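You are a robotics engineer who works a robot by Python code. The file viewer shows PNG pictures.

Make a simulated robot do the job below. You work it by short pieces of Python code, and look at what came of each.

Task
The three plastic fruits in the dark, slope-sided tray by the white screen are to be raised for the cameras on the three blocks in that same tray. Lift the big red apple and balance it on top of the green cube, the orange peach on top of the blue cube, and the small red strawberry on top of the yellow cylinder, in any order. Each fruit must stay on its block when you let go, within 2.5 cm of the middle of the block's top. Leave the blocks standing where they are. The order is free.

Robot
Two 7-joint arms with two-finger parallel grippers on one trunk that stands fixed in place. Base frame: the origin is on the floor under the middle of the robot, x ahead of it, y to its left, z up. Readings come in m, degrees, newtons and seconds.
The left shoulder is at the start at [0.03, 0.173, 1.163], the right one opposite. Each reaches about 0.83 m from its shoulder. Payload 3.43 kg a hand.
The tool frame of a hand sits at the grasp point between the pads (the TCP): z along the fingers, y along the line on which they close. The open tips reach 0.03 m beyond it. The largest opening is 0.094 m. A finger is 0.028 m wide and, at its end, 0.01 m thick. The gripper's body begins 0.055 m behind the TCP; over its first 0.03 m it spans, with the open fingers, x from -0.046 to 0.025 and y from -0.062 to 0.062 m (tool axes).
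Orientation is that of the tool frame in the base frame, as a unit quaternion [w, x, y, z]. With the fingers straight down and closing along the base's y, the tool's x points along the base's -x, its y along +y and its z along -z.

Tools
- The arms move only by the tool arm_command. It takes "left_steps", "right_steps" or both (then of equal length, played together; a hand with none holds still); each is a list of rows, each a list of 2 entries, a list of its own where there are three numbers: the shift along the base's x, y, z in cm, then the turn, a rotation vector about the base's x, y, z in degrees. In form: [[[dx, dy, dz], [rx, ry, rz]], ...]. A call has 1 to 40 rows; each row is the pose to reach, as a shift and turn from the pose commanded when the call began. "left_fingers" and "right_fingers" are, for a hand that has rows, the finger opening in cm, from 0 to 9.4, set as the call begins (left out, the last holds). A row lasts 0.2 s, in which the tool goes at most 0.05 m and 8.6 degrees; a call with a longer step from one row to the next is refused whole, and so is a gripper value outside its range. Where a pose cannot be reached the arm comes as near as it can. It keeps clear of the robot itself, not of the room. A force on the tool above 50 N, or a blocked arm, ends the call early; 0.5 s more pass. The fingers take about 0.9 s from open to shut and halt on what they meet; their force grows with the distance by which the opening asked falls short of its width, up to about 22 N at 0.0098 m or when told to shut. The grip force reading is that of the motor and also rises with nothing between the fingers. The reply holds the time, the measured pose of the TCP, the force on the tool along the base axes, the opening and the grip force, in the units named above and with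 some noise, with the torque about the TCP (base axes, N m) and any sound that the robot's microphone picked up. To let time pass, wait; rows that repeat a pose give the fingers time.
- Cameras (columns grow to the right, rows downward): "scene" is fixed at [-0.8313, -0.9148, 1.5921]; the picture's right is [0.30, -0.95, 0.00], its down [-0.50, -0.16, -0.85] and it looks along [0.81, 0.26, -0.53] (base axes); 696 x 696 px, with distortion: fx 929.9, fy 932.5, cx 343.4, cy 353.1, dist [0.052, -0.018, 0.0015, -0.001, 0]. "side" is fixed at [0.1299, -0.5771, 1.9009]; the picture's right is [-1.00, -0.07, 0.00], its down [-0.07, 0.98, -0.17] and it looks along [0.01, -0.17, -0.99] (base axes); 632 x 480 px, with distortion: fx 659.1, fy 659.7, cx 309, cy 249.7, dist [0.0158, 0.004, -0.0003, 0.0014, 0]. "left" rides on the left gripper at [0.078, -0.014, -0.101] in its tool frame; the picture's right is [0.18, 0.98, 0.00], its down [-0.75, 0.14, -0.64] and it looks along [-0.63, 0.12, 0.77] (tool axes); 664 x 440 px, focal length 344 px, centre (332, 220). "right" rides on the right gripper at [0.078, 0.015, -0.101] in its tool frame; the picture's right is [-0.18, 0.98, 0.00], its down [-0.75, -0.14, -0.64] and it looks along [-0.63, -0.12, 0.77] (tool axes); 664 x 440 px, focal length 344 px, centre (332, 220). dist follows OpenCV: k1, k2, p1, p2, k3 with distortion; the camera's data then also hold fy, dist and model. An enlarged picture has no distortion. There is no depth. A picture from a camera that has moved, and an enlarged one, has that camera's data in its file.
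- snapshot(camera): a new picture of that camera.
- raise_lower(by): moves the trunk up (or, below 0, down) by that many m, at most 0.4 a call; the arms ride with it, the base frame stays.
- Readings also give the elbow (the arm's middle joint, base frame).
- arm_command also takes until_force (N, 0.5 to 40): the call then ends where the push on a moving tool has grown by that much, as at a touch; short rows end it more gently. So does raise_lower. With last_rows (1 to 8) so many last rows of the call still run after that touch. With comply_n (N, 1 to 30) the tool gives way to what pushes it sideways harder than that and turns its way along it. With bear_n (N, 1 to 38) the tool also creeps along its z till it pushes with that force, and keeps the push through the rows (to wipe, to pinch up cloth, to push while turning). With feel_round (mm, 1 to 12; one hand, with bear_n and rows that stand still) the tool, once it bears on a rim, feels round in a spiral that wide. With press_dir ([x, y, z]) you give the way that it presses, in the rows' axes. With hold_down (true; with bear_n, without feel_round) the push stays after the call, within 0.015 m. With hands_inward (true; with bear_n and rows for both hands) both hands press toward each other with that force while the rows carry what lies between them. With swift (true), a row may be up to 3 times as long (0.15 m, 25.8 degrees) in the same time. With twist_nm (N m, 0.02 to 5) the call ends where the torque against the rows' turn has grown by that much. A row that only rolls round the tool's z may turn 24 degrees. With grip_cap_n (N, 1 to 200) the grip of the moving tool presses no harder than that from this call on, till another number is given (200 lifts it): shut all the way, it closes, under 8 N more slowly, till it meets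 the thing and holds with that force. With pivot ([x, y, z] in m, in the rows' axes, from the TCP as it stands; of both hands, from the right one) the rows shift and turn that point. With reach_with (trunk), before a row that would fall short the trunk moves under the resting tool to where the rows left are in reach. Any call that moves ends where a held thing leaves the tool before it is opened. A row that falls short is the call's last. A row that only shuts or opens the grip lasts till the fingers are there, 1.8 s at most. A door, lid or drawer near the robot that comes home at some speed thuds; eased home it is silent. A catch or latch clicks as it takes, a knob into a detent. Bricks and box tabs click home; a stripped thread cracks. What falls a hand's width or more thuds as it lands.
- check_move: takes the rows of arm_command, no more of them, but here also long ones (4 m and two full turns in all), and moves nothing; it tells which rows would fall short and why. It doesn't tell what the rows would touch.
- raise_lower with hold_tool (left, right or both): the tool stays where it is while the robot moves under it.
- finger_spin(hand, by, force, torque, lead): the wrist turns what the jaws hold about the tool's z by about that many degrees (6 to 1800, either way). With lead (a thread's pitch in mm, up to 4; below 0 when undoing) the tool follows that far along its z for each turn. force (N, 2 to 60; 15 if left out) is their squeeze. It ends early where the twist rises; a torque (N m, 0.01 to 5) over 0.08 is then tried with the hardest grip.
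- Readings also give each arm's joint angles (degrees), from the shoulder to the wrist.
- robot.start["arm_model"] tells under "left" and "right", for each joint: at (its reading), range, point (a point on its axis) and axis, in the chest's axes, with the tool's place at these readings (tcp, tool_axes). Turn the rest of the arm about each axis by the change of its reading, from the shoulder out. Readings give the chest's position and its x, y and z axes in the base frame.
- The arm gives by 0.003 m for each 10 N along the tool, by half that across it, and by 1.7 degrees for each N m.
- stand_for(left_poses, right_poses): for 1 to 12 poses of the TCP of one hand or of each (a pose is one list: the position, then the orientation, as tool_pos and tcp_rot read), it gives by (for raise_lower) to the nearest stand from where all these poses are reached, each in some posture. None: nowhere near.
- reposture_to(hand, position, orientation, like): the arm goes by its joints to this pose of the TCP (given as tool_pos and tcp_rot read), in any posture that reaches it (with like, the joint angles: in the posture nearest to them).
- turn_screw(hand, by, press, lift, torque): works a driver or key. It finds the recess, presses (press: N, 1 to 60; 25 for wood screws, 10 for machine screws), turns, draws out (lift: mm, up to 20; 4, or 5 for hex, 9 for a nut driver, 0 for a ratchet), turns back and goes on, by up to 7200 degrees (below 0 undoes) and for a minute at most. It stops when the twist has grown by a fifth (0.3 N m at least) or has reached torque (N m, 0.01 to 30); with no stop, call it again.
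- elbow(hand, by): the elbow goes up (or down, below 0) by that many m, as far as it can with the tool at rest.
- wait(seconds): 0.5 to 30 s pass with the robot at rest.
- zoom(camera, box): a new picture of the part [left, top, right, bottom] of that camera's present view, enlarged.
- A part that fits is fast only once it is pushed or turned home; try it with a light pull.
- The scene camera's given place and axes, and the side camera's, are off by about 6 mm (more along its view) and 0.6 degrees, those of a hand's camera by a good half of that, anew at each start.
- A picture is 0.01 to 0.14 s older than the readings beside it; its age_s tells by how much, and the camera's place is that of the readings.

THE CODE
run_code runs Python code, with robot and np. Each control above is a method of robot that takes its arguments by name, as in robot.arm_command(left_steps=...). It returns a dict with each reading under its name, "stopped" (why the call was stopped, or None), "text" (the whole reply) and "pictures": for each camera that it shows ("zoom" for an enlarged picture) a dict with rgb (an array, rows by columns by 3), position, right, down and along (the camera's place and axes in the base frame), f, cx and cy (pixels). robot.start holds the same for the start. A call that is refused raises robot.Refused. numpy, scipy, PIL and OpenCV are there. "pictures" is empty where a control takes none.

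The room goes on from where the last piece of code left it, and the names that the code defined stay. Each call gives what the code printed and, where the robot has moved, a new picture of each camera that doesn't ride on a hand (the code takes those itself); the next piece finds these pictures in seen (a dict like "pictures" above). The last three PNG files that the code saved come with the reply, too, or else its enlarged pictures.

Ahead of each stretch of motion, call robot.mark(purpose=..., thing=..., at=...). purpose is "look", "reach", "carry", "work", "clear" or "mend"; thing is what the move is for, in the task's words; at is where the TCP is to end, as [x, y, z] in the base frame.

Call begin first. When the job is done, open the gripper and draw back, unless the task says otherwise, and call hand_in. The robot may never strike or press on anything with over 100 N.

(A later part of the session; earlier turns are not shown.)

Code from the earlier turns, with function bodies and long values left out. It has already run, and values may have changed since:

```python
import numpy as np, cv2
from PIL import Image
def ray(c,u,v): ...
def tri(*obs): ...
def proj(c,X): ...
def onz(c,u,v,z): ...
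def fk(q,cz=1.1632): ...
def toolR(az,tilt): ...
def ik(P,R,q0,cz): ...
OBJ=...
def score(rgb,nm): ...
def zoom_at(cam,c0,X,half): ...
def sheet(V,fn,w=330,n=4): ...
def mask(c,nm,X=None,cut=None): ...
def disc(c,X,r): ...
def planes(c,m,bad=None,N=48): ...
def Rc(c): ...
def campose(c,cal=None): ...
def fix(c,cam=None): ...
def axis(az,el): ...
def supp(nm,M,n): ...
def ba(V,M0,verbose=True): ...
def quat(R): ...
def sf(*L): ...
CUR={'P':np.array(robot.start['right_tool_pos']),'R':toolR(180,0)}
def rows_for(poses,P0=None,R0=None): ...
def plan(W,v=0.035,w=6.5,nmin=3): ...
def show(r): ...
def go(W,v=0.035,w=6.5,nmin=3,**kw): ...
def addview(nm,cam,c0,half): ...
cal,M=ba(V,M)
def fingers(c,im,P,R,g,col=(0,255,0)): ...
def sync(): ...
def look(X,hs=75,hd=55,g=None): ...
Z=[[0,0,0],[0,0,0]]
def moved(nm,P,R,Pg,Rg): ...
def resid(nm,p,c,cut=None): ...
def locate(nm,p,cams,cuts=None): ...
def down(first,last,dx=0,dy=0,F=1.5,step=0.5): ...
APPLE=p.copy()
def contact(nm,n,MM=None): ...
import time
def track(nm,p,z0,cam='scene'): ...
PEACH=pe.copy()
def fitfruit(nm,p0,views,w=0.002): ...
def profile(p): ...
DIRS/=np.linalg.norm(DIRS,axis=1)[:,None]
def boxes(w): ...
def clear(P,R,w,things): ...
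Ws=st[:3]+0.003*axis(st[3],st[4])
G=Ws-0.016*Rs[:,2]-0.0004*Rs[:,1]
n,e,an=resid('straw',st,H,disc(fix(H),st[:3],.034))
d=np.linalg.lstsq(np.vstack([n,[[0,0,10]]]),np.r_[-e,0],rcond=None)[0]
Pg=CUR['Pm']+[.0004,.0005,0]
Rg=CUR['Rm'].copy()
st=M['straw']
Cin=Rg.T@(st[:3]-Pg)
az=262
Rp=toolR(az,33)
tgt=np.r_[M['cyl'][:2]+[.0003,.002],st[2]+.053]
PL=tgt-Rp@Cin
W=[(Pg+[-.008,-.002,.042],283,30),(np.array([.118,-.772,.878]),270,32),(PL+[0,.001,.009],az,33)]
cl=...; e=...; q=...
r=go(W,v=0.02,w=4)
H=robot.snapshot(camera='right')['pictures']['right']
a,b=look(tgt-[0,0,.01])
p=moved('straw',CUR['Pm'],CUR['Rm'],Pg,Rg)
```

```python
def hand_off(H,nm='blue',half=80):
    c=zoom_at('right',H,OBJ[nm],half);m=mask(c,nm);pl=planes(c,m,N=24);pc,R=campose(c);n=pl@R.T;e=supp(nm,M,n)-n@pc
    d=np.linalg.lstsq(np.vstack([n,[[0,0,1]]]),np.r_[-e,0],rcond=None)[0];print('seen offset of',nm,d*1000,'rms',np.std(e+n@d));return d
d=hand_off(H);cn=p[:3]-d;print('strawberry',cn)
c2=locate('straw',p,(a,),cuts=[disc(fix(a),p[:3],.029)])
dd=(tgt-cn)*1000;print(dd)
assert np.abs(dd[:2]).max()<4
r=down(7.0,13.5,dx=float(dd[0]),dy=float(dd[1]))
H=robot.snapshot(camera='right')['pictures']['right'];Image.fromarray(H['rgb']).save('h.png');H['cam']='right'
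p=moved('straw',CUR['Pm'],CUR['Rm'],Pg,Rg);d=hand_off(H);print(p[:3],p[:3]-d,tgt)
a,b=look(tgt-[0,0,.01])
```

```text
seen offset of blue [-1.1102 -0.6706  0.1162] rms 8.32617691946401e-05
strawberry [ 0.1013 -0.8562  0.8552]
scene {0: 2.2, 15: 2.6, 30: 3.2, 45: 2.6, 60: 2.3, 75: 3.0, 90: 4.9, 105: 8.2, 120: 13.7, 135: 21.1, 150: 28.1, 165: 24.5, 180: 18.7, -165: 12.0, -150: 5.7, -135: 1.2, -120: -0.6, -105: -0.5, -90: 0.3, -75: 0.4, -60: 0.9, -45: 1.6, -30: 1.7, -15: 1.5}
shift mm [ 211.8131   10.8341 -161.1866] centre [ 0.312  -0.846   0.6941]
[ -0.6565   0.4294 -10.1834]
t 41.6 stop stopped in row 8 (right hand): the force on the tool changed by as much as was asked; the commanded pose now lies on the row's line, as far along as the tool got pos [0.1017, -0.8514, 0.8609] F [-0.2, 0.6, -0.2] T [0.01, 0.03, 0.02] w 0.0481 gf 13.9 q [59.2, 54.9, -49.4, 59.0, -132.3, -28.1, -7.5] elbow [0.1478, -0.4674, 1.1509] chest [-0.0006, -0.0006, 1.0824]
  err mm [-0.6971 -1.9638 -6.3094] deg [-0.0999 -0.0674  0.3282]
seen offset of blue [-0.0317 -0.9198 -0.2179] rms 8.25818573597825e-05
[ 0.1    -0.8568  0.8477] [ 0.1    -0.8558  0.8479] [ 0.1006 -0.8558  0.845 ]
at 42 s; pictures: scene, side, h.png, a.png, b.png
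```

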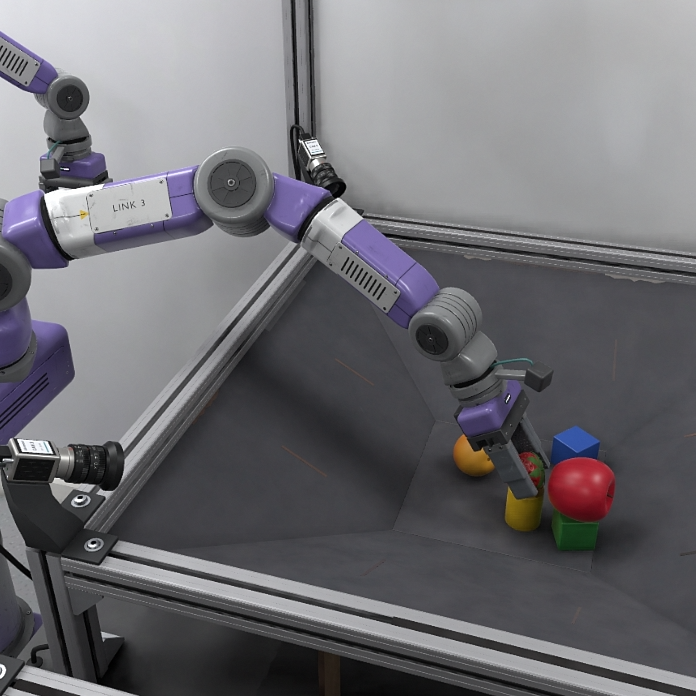

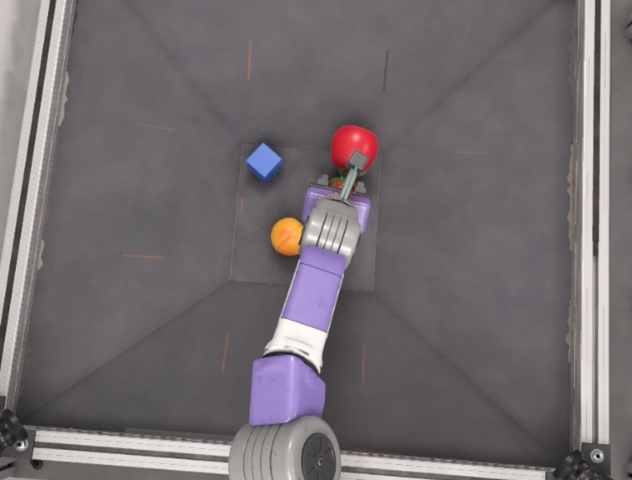

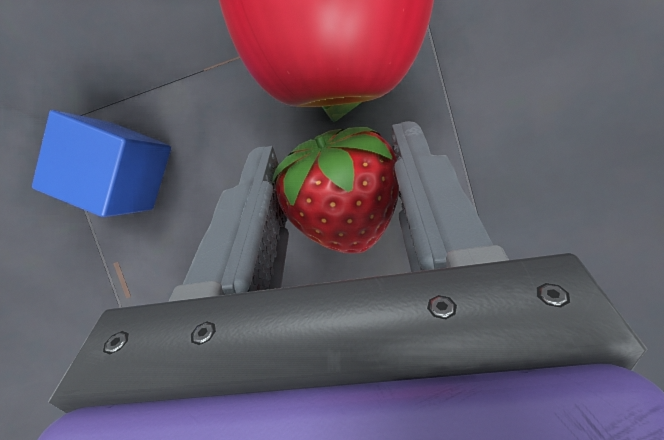

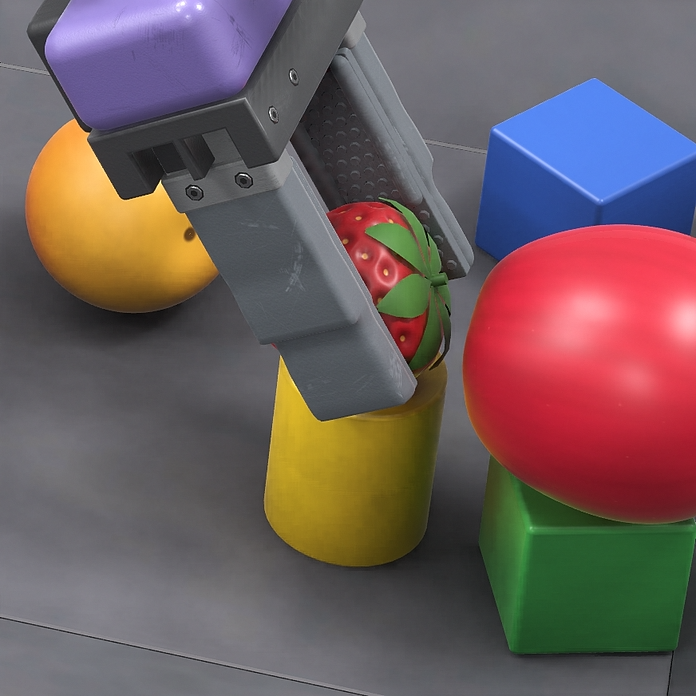

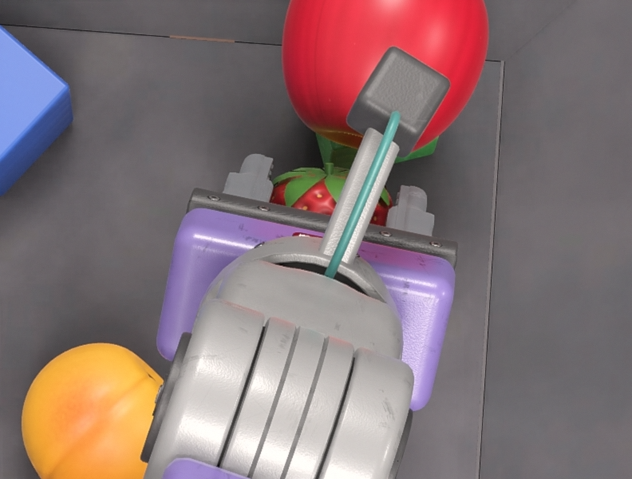

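```python
r=robot.arm_command(right_steps=[[[0,0,-0.05*i],[0,0,0]] for i in range(1,9)],until_force=2.5);show(r);sync()
H=robot.snapshot(camera='right')['pictures']['right'];Image.fromarray(H['rgb']).save('h.png');H['cam']='right'
p=moved('straw',CUR['Pm'],CUR['Rm'],Pg,Rg);d=hand_off(H);print(p[:3],p[:3]-d,tgt)
a,b=look(tgt-[0,0,.01])
```

```text
t 43.3 stop stopped in row 6 (right hand): the force on the tool changed by as much as was asked; the commanded pose now lies on the row's line, as far along as the tool got pos [0.1012, -0.8495, 0.8609] F [0.4, 0.5, 1.0] T [0.01, 0.01, 0.0] w 0.0481 gf 13.8 q [59.1, 54.7, -49.3, 59.5, -132.1, -27.9, -7.8] elbow [0.1492, -0.4686, 1.1535] chest [-0.0006, -0.0005, 1.0823]
  err mm [-0.5  1.9  0. ] deg [-0.0999 -0.0674  0.3282]
seen offset of blue [ 0.8006  0.3593 -0.2926] rms 7.97668335499933e-05
[ 0.0995 -0.8549  0.8477] [ 0.0987 -0.8552  0.848 ] [ 0.1006 -0.8558  0.845 ]
at 43 s; pictures: scene, side, h.png, a.png, b.png
```

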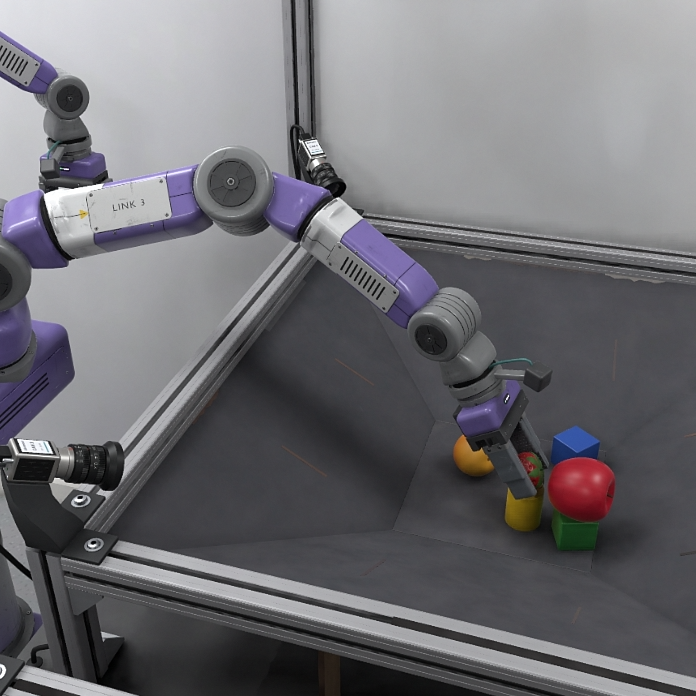

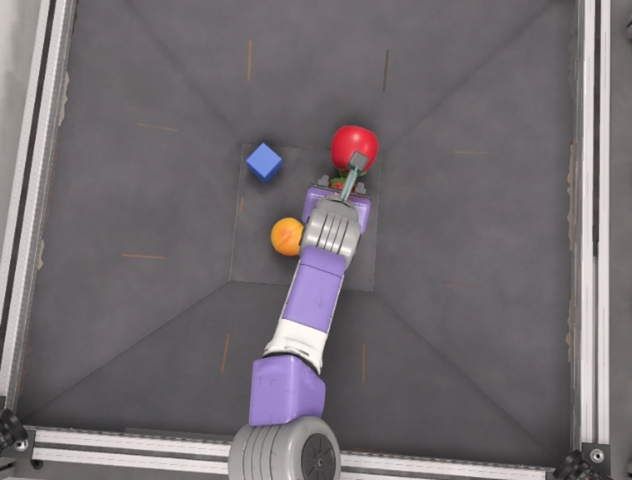

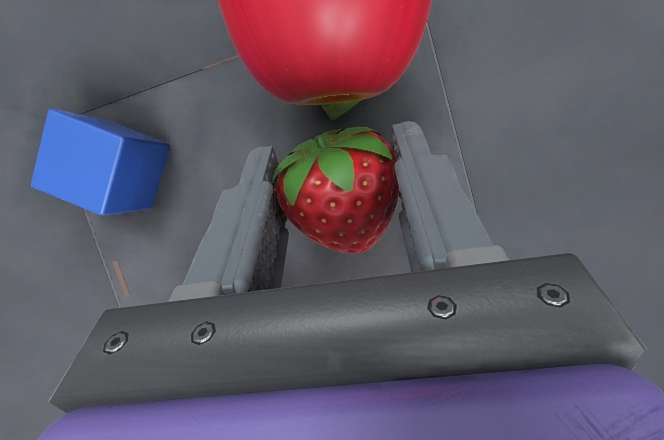

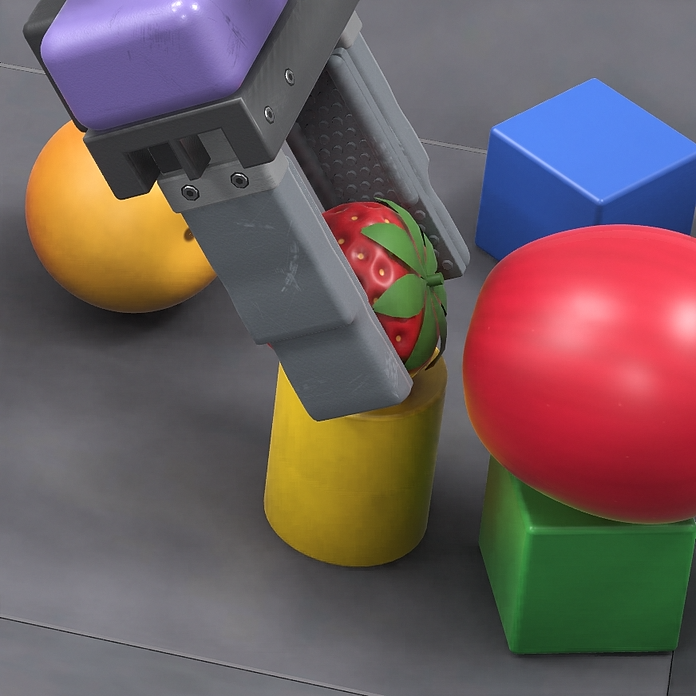

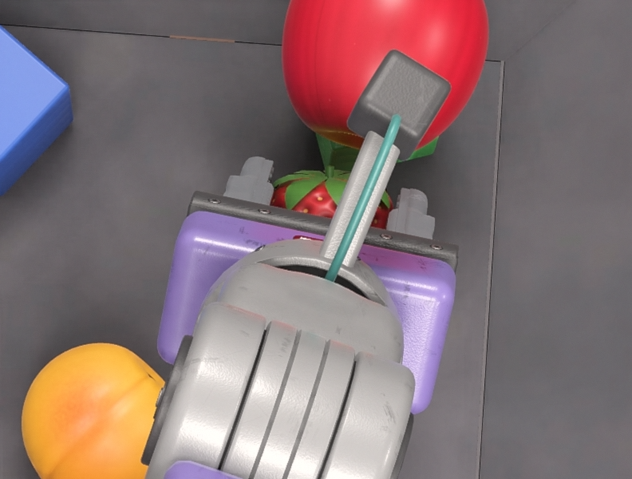

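```python
back=CUR['P']-0.06*CUR['R'][:,2]
robot.mark(purpose='clear',thing='small red strawberry',at=[float(a) for a in back])
r=robot.arm_command(right_steps=[[[0,0,-0.07],[0,0,0]]]*4,right_fingers=5.8);show(r)
H=robot.snapshot(camera='right')['pictures']['right'];Image.fromarray(H['rgb']).save('h.png');H['cam']='right'
time.sleep(1)
a,b=look(tgt-[0,0,.01])
H_=robot.snapshot(camera='right')['pictures']['right'];Image.fromarray(np.vstack([H['rgb'],H_['rgb']])).save('h.png')
```

```text
t 44.6 stop None pos [0.1012, -0.8504, 0.8588] F [0.5, -0.8, -0.5] T [0.0, 0.0, 0.0] w 0.058 gf 0.1 q [59.3, 55.0, -49.3, 58.9, -132.1, -28.1, -7.7] elbow [0.1494, -0.4694, 1.1507] chest [-0.0006, -0.0006, 1.0824]
  err mm [ 0.  -0.9 -2.1] deg [-0.0999 -0.0674  0.3282]
at 45 s; pictures: scene, side, a.png, b.png, h.png
```

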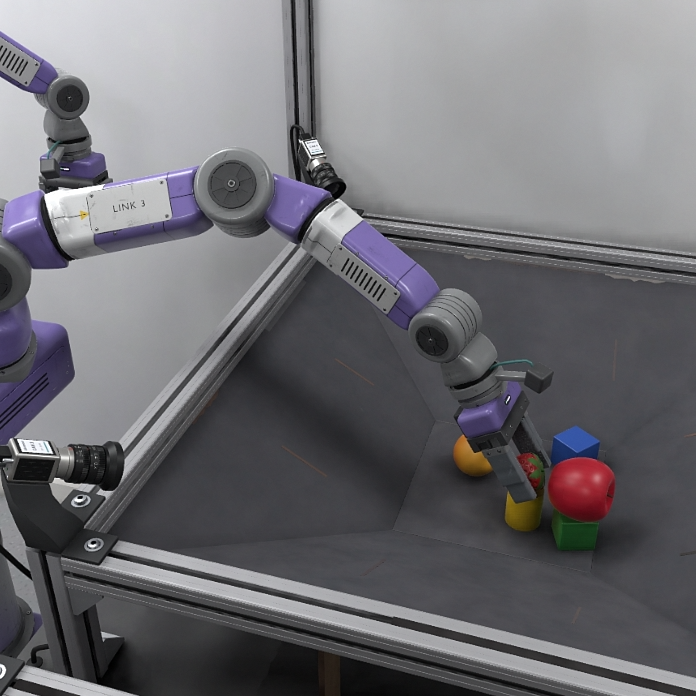

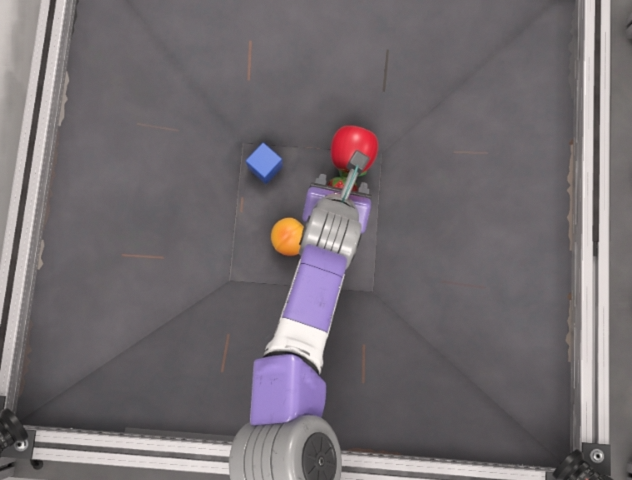

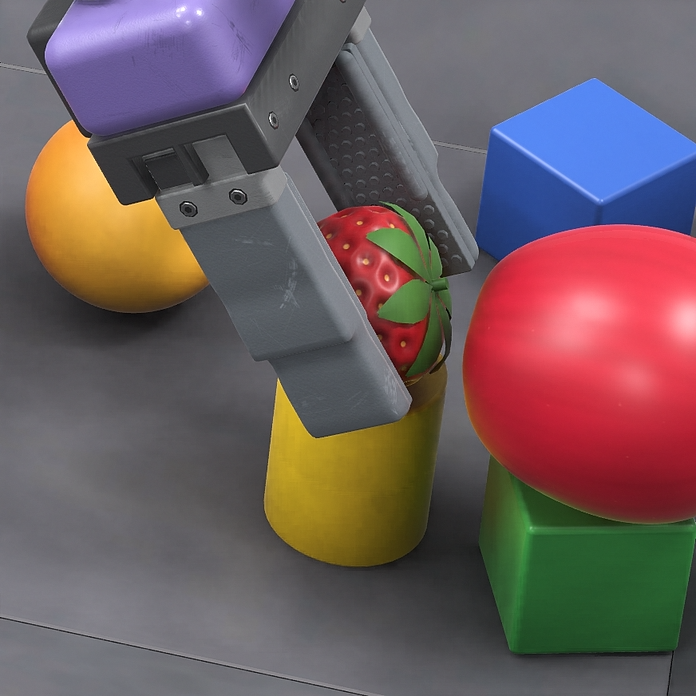

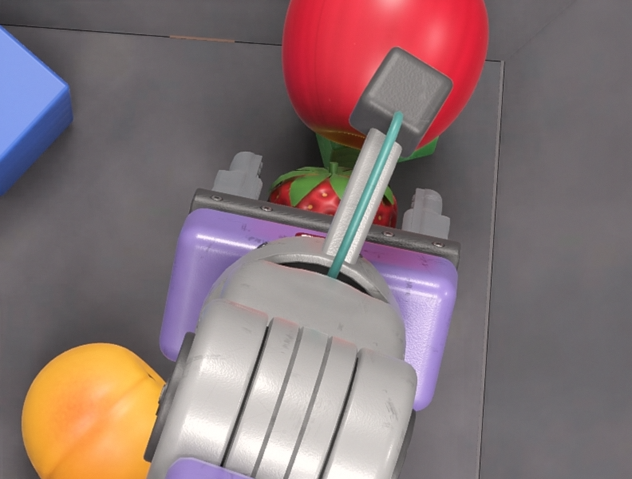

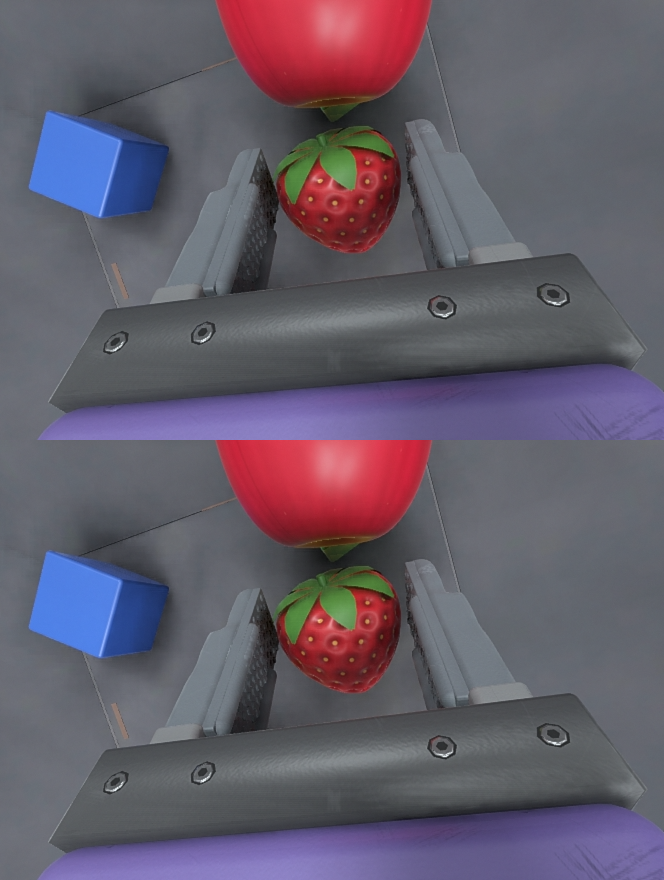

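```python
sync();STRAW=moved('straw',CUR['Pm'],CUR['Rm'],Pg,Rg)
Rq=toolR(255,52);G=PEACH[:3]-0.008*Rq[:,2];pre=PEACH[:3]-0.078*Rq[:,2]+[0,0,.012]
W=[(np.array([.16,-.755,.90]),258,44),(pre,255,52)]
q=np.array(CUR['last']['right_joint angles'])
for bb in plan([(back,262,33)]+W):
    R=toolR(*bb[3:]);q,e=ik(bb[:3],R,q,1.0823);print(q.round(0),clear(bb[:3],R,.066 if bb[1]<-.82 else .08,{'apple':APPLE,'peach':PEACH,'straw':STRAW}))
r=go([(back,262,33)],v=0.018,right_fingers=6.6)
robot.mark(purpose='mend',thing='orange peach',at=[float(a) for a in G])
r=go(W,w=5,right_fingers=8.0)
H=robot.snapshot(camera='right')['pictures']['right'];Image.fromarray(H['rgb']).save('h.png');H['cam']='right'
a,b=look(np.array([.12,-.85,.83]),95,70)
```

```text
[  58.   54.  -50.   60. -132.  -28.   -8.] {'apple': 16.1, 'peach': 54.3, 'straw': 7.6, 'tray': 64.4}
[  56.   50.  -51.   65. -133.  -28.   -8.] {'apple': 26.9, 'peach': 61.4, 'straw': 11.0, 'tray': 85.3}
[  52.   45.  -52.   71. -135.  -27.  -10.] {'apple': 49.2, 'peach': 64.9, 'straw': 28.8, 'tray': 106.9}
[  47.   42.  -53.   80. -134.  -20.  -10.] {'apple': 70.2, 'peach': 52.0, 'straw': 40.5, 'tray': 107.4}
[  38.   41.  -55.   90. -133.   -8.   -8.] {'apple': 95.1, 'peach': 41.0, 'straw': 52.4, 'tray': 103.3}
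[  30.   43.  -57.   96. -130.    1.   -5.] {'apple': 119.8, 'peach': 39.0, 'straw': 71.5, 'tray': 96.4}
[  27.   47.  -57.   99. -127.    9.   -3.] {'apple': 138.0, 'peach': 36.0, 'straw': 84.5, 'tray': 80.5}
[  25.   50.  -57.  100. -124.   12.   -1.] {'apple': 148.6, 'peach': 36.2, 'straw': 92.7, 'tray': 65.7}
[  24.   52.  -57.  100. -123.   14.   -0.] {'apple': 152.7, 'peach': 36.9, 'straw': 96.0, 'tray': 57.2}
6 rows
t 46.2 stop None pos [0.1058, -0.8162, 0.911] F [-1.2, -0.1, -0.6] T [0.01, 0.02, -0.06] w 0.066 gf 0.2 q [50.9, 44.5, -52.2, 73.3, -133.7, -25.7, -11.2] elbow [0.1598, -0.4394, 1.2156] chest [-0.0006, -0.0006, 1.0824]
  err mm [ 0.0521  0.9397 -0.2202] deg [-0.0999 -0.0674  0.3282]
7 rows
t 48.1 stop None pos [0.1955, -0.7199, 0.8624] F [-0.3, -0.3, 0.1] T [0.0, -0.03, -0.02] w 0.0802 gf 0.1 q [24.2, 51.7, -56.7, 100.2, -122.2, 14.0, -1.0] elbow [0.2614, -0.3614, 1.2082] chest [-0.0004, -0.0005, 1.0851]
  err mm [0.9917 1.9295 1.2784] deg [-0.2096  0.3242 -0.1604]
at 48 s; pictures: scene, side, h.png, a.png, b.png
```

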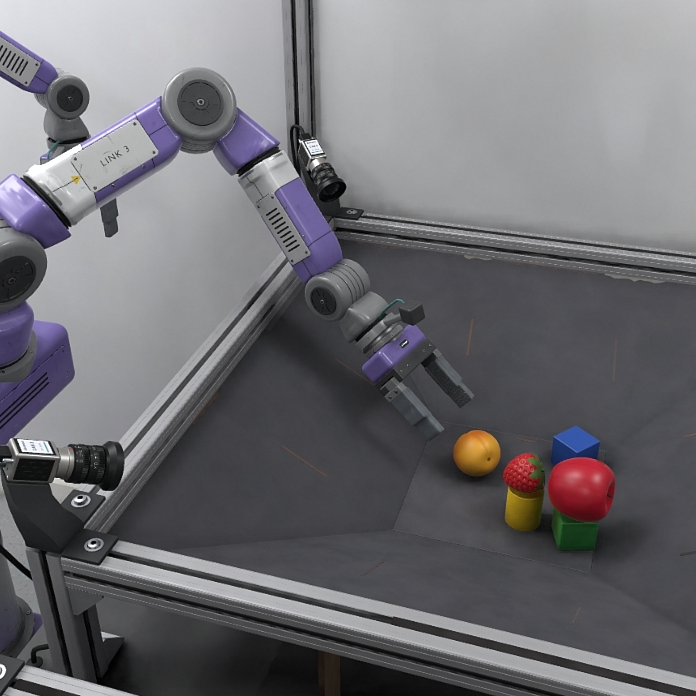

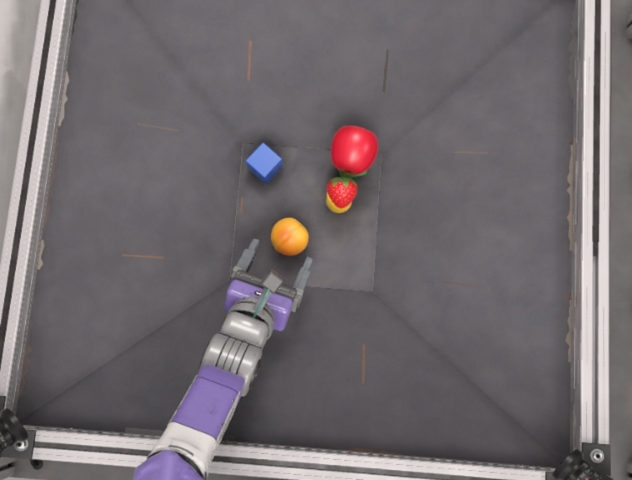

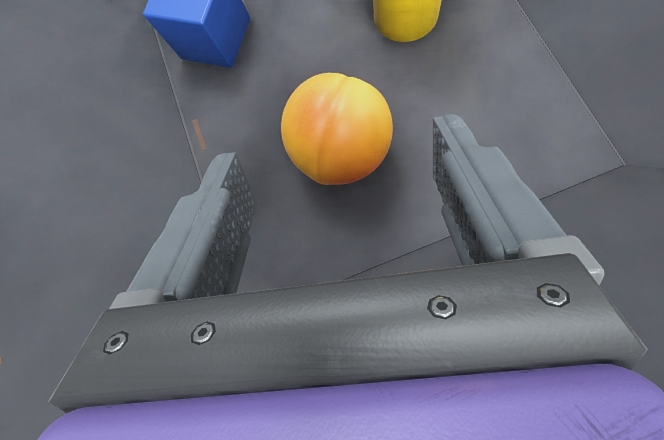

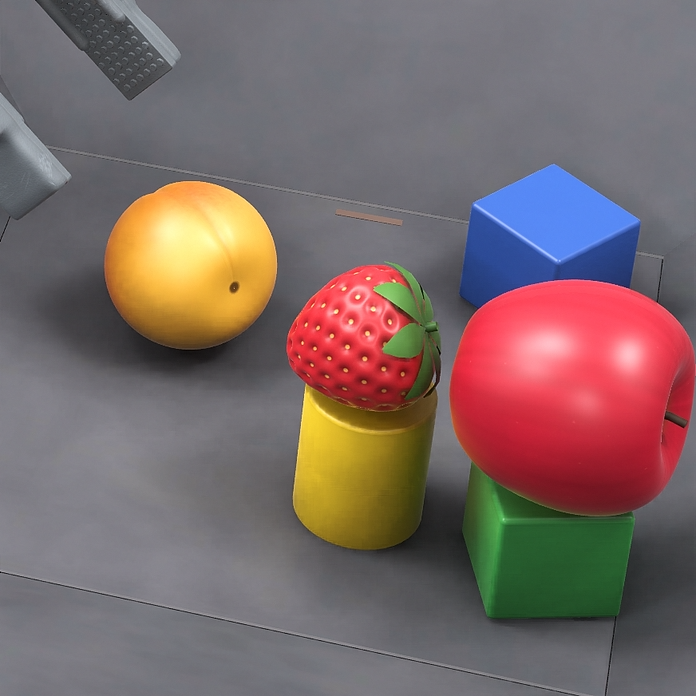

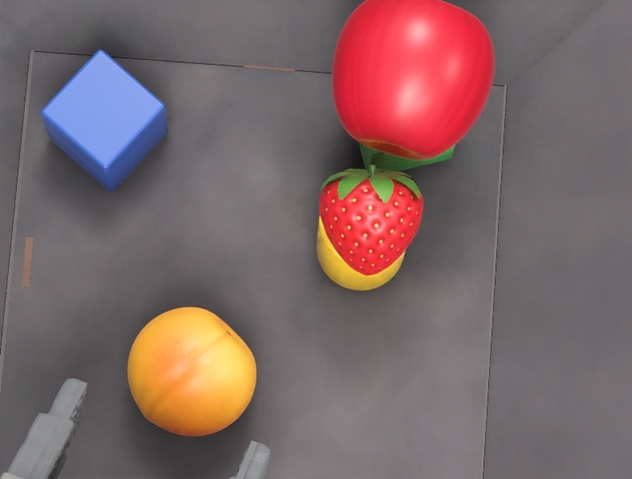

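```python
STRAW[:3]=locate('straw',STRAW,(a,b),cuts=[disc(fix(c),STRAW[:3],.031) for c in (a,b)])
a,b=look(PEACH[:3],58,40)
PEACH=fitfruit('peach',PEACH,[(c,mask(c,'peach',PEACH[:3],disc(fix(c),PEACH[:3],.036)),None) for c in (a,b)],w=0.0001)
M['peach']=PEACH.copy();pe=M['peach']
zp=zoom_at('right',H,pe[:3],80)
n,e,an=resid('peach',pe,zp);d=np.linalg.lstsq(np.vstack([n,[[0,0,10]]]),np.r_[-e,0],rcond=None)[0];print('hand-cam shift mm',d*1000,e.mean())
assert np.linalg.norm(d)<0.004
CUR['P']=0.5*(CUR['P']+CUR['Pm']-d)
G=pe[:3]-0.008*Rq[:,2]-0.0004*Rq[:,1]
print(clear(G,Rq,.08,{'apple':APPLE,'straw':STRAW,'cyl':M['cyl']}))
r=go([(G,255,52)],v=0.018)
H=robot.snapshot(camera='right')['pictures']['right'];Image.fromarray(H['rgb']).save('h.png');H['cam']='right'
n,e,an=resid('peach',pe,H);d=np.linalg.lstsq(np.vstack([n,[[0,0,10]]]),np.r_[-e,0],rcond=None)[0];off=CUR['Rm'].T@(pe[:3]+d-CUR['Pm']);print('hand-cam shift mm',d*1000,e.mean(),off)
a,b=look(G)
```

```text
scene {0: 1.7, 15: 4.4, 30: 4.1, 45: 2.6, 60: 1.3, 75: 0.5, 90: 0.1, 105: -0.1, 120: -0.4, 135: -0.6, 150: -0.8, 165: -0.6, 180: -0.5, -165: -1.2, -150: -1.3, -135: -1.1, -120: -0.8, -105: -0.5, -90: 0.1, -75: -0.1, -60: 0.1, -45: 0.7, -30: 0.6, -15: 0.4}
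side {0: -0.8, 15: -1.2, 30: -1.3, 45: -0.7, 60: -0.4, 75: -0.4, 90: -0.4, 105: -0.3, 120: 0.1, 135: 0.5, 150: 0.6, 165: 0.5, 180: 0.5, -165: 0.6, -150: 0.9, -135: 0.8, -120: -0.7, -105: -5.5, -90: -8.2, -75: -7.8, -60: -5.5, -45: -2.6, -30: -0.1, -15: -1.0}
shift mm [-0.8464  0.7366  0.8804] centre [ 0.0987 -0.855   0.8465]
rms 0.4101908583767689 [ 0.1802 -0.7808  0.8     3.9619  0.3367  0.0319 -0.0004 -0.0007 -0.0004
 -0.0005 -0.0003 -0.0005] [226.9975  19.2902]
hand-cam shift mm [-0.6536 -0.8569  0.0068] -0.00011826216916370075
{'apple': 108.0, 'straw': 55.7, 'cyl': 46.1, 'tray': 5.4}
7 rows
t 49.8 stop None pos [0.1821, -0.7771, 0.8041] F [-0.3, -0.3, -0.2] T [0.02, 0.03, 0.03] w 0.0802 gf 0.1 q [36.7, 62.3, -53.4, 83.4, -119.7, 9.8, -0.9] elbow [0.2521, -0.4069, 1.1362] chest [-0.0003, -0.0004, 1.0851]
  err mm [-0.0826 -2.3215 -0.7839] deg [ 0.0681  0.2141 -0.12  ]
hand-cam shift mm [ 0.3709 -1.5423  0.0256] -0.0003185684596279721 [0.0001 0.0001 0.0068]
at 50 s; pictures: scene, side, h.png, a.png, b.png
```

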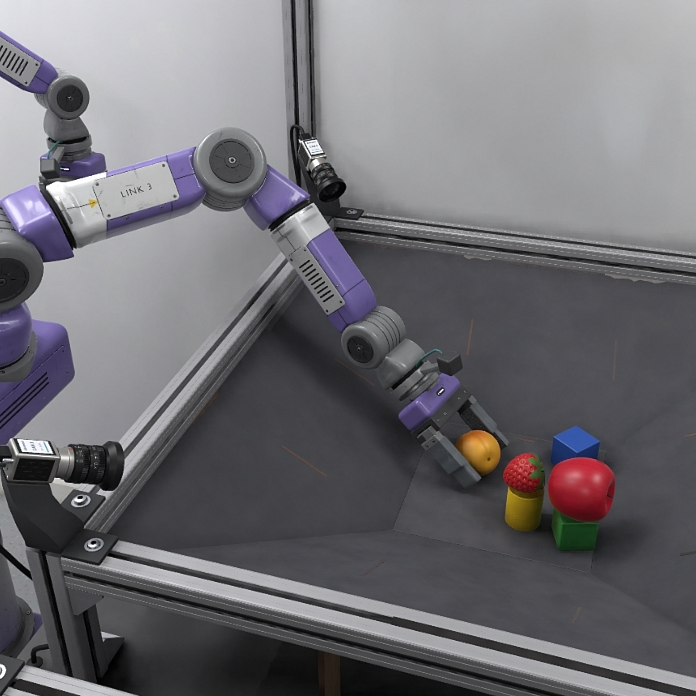

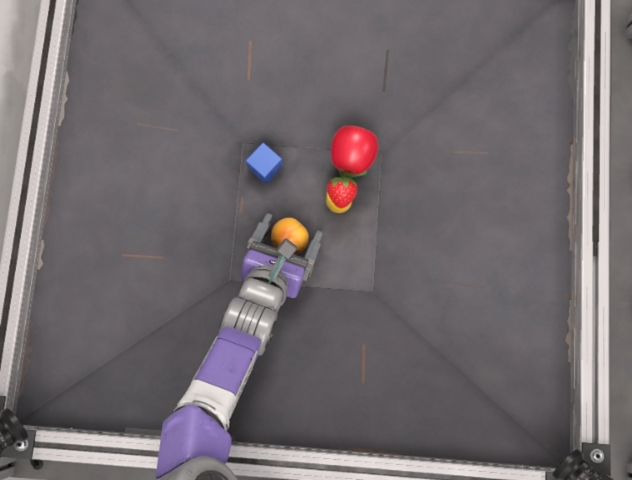

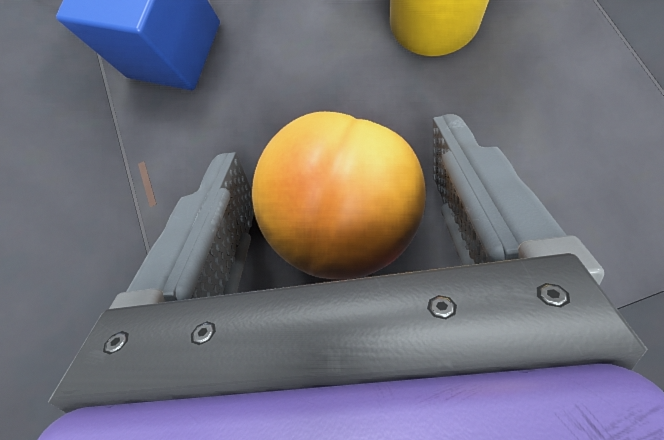

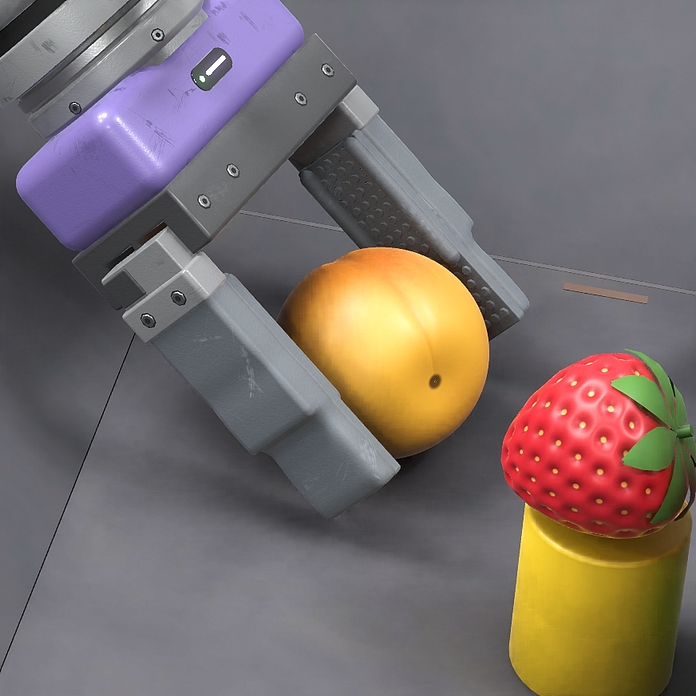

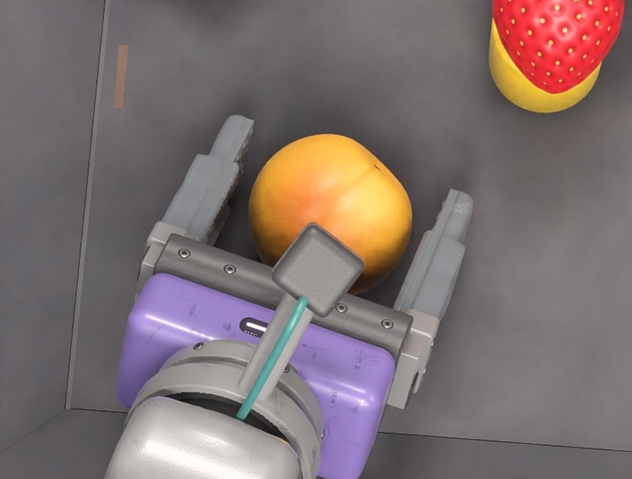

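```python
Hb=H
r=robot.arm_command(right_steps=[Z],right_fingers=0,grip_cap_n=16);show(r)
H=robot.snapshot(camera='right')['pictures']['right'];Image.fromarray(np.vstack([Hb['rgb'],H['rgb']])).save('h.png');H['cam']='right';HP1=H
n,e,an=resid('peach',pe,H);d=np.linalg.lstsq(np.vstack([n,[[0,0,10]]]),np.r_[-e,0],rcond=None)[0];off=CUR['Rm'].T@(pe[:3]+d-CUR['Pm']);print('hand-cam shift mm',d*1000,e.mean(),off)
a,b=look(G);print(r.get('right_mean force'))
Pg=CUR['Pm']-d;Rg=CUR['Rm'].copy();CUR['P']=Pg.copy()
Cin=Rg.T@(pe[:3]-Pg);az=273;Rp=toolR(az,52)
tgt=np.r_[M['blue'][:2],pe[2]+0.045];PL=tgt-Rp@Cin;print(Cin,PL)
W=[(Pg+[.012,-.006,.036],258,52),(PL+[-.014,.055,.021],268,52),(PL+[0,0,.009],az,52)]
q=np.array(CUR['last']['right_joint angles'])
for bb in plan(W,.017,4):
    R=toolR(*bb[3:]);q,e=ik(bb[:3],R,q,1.085);th_={'apple':APPLE,'straw':STRAW,'blue':M['blue']};c=clear(bb[:3],R,.063,th_)
    ps=moved('peach',bb[:3],R,Pg,Rg);g={k:round(1000*float((-supp('peach',{**M,'peach':ps},-DIRS)-supp(k,{**M,k:v},DIRS)).max())) for k,v in th_.items()}
    print(q.round(0),c,g)
```

```text
t 51.0 stop None pos [0.1821, -0.777, 0.8042] F [-0.5, 0.2, -0.3] T [0.03, 0.0, -0.03] w 0.063 gf 15.4 q [36.7, 62.3, -53.4, 83.4, -119.8, 9.8, -0.9] elbow [0.2512, -0.4064, 1.1375] chest [-0.0003, -0.0004, 1.0851]
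  err mm [-0.0826 -2.2215 -0.6839] deg [ 0.0681  0.2141 -0.12  ]
hand-cam shift mm [ 0.7354 -1.7538  0.0328] -0.00040790166513985526 [ 0.0002 -0.0003  0.007 ]
[0.0, 0.13, -0.03]
[ 0.0002 -0.0003  0.007 ] [ 0.2339 -0.9022  0.8492]
[  37.   62.  -53.   84. -121.   10.   -1.] {'apple': 107.0, 'straw': 55.9, 'blue': 61.1, 'tray': 7.8} {'apple': 109, 'straw': 65, 'blue': 76}
[  36.   60.  -53.   84. -121.   10.   -1.] {'apple': 104.4, 'straw': 52.2, 'blue': 60.3, 'tray': 16.2} {'apple': 108, 'straw': 64, 'blue': 74}
[  36.   59.  -53.   85. -123.   10.   -2.] {'apple': 100.3, 'straw': 47.8, 'blue': 58.8, 'tray': 28.7} {'apple': 107, 'straw': 63, 'blue': 72}
[  36.   57.  -53.   85. -124.    9.   -3.] {'apple': 96.5, 'straw': 45.5, 'blue': 58.4, 'tray': 39.8} {'apple': 105, 'straw': 62, 'blue': 69}
[  36.   56.  -52.   84. -126.    9.   -3.] {'apple': 91.6, 'straw': 43.8, 'blue': 57.2, 'tray': 48.0} {'apple': 103, 'straw': 62, 'blue': 64}
[  38.   55.  -51.   82. -127.    7.   -4.] {'apple': 83.6, 'straw': 41.5, 'blue': 54.4, 'tray': 55.7} {'apple': 98, 'straw': 60, 'blue': 56}
[  39.   55.  -50.   79. -129.    5.   -5.] {'apple': 74.9, 'straw': 41.0, 'blue': 49.4, 'tray': 62.4} {'apple': 92, 'straw': 60, 'blue': 46}
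[  42.   55.  -49.   74. -130.    3.   -6.] {'apple': 67.9, 'straw': 44.3, 'blue': 42.9, 'tray': 67.4} {'apple': 86, 'straw': 61, 'blue': 37}
[  44.   56.  -49.   70. -131.    1.   -7.] {'apple': 64.0, 'straw': 49.0, 'blue': 37.3, 'tray': 70.3} {'apple': 83, 'straw': 64, 'blue': 29}
[  46.   58.  -49.   65. -131.   -2.   -7.] {'apple': 62.7, 'straw': 50.0, 'blue': 32.8, 'tray': 70.5} {'apple': 81, 'straw': 67, 'blue': 23}
[  48.   60.  -50.   60. -131.   -5.   -7.] {'apple': 63.0, 'straw': 52.5, 'blue': 27.6, 'tray': 69.3} {'apple': 80, 'straw': 72, 'blue': 18}
[  50.   63.  -51.   53. -131.   -8.   -5.] {'apple': 64.3, 'straw': 54.1, 'blue': 22.4, 'tray': 66.6} {'apple': 80, 'straw': 77, 'blue': 15}
[  53.   66.  -53.   46. -131.  -11.   -2.] {'apple': 63.4, 'straw': 49.2, 'blue': 18.0, 'tray': 62.9} {'apple': 80, 'straw': 82, 'blue': 11}
[  55.   69.  -55.   41. -131.  -14.    0.] {'apple': 63.2, 'straw': 46.9, 'blue': 15.8, 'tray': 59.9} {'apple': 81, 'straw': 86, 'blue': 8}
[  55.   70.  -56.   39. -131.  -15.    2.] {'apple': 63.2, 'straw': 46.3, 'blue': 15.2, 'tray': 58.7} {'apple': 81, 'straw': 87, 'blue': 7}
at 51 s; pictures: scene, side, h.png, a.png, b.png
```

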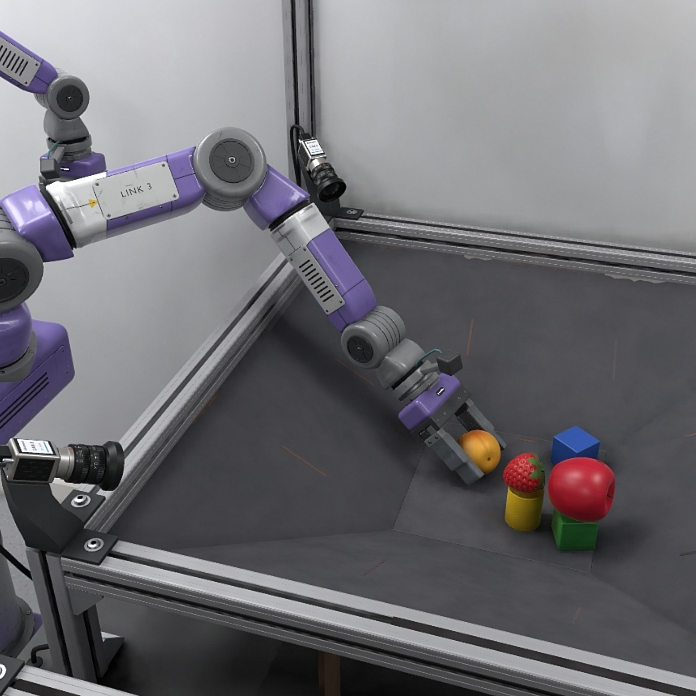

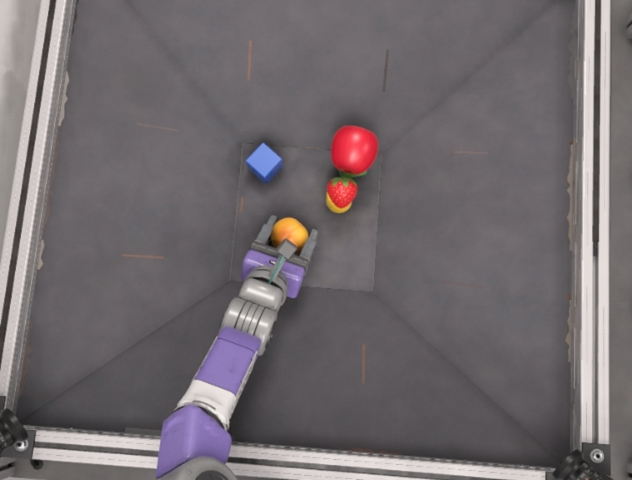

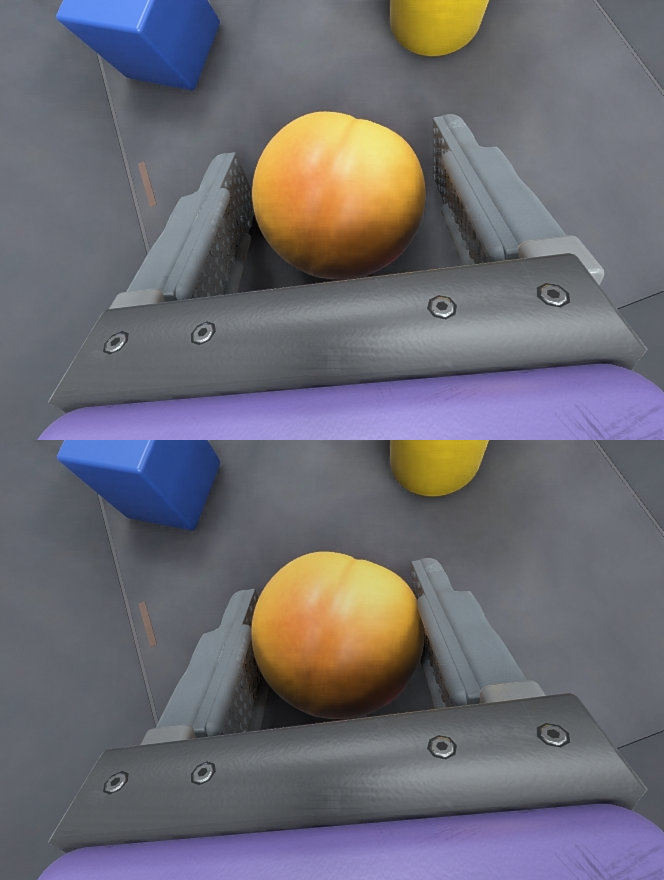

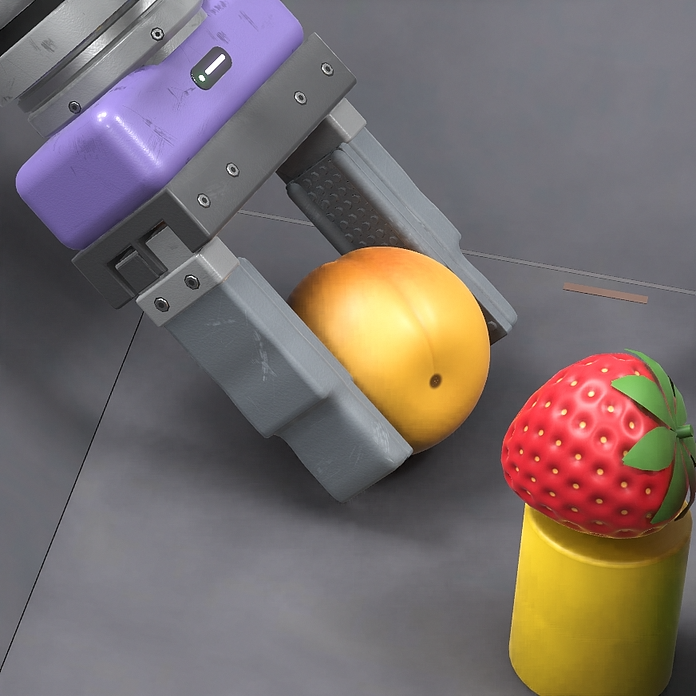

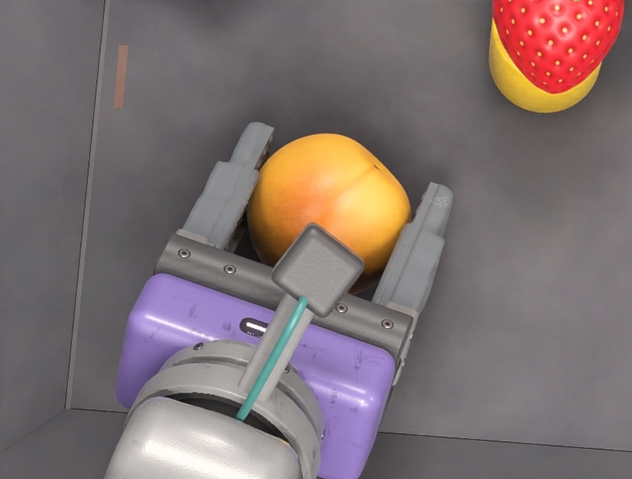

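```python
print(fk(q,1.085)[2][3])
robot.mark(purpose='carry',thing='orange peach',at=[float(a) for a in PL])
r=go(W,v=0.017,w=4)
H=robot.snapshot(camera='right')['pictures']['right'];Image.fromarray(H['rgb']).save('h.png');H['cam']='right'
a,b=look(tgt-[0,0,.015])
p=moved('peach',CUR['Pm'],CUR['Rm'],Pg,Rg);print(p[:3],tgt)
if not r['stopped']: c_now=locate('peach',p,(a,b),cuts=[disc(fix(c),p[:3],.037) for c in (a,b)])
```

```text
[ 0.1812 -0.4603  1.08  ]
15 rows
t 54.4 stop None pos [0.2346, -0.9013, 0.8589] F [0.1, -0.3, 0.2] T [0.02, 0.0, 0.04] w 0.0631 gf 12.8 q [54.9, 70.2, -58.8, 38.8, -127.8, -15.6, 0.2] elbow [0.1816, -0.4572, 1.0755] chest [-0.0003, -0.0003, 1.0851]
  err mm [0.7038 0.9397 0.735 ] deg [-0.1218  0.2578 -0.0617]
[ 0.2352 -0.9069  0.8547] [ 0.2345 -0.9079  0.845 ]
scene {0: 0.5, 15: 0.3, 30: 0.2, 45: 0.1, 60: 1.3, 75: 4.6, 90: 9.5, 105: 15.7, 120: 22.9, 135: 26.8, 150: 20.0, 165: 14.0, 180: 9.1, -165: 5.3, -150: 3.1, -135: 2.5, -120: 1.9, -105: 1.6, -90: 1.7, -75: 2.2, -60: 1.7, -45: 1.4, -30: 1.1, -15: 0.7}
side {0: 0.8, 15: 1.8, 30: 1.2, 45: 2.3, 60: 5.2, 75: 9.5, 90: 14.7, 105: 11.3, 120: 7.2, 135: 4.0, 150: 2.4, 165: 1.5, 180: 1.8, -165: 0.6, -150: 0.6, -135: 0.5, -120: 0.4, -105: 0.5, -90: 0.3, -75: -0.5, -60: 0.0, -45: -0.9, -30: -0.9, -15: -1.0}
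shift mm [-0.8478 -0.468  -1.6724] centre [ 0.2343 -0.9074  0.853 ]
at 54 s; pictures: scene, side, h.png, a.png, b.png
```

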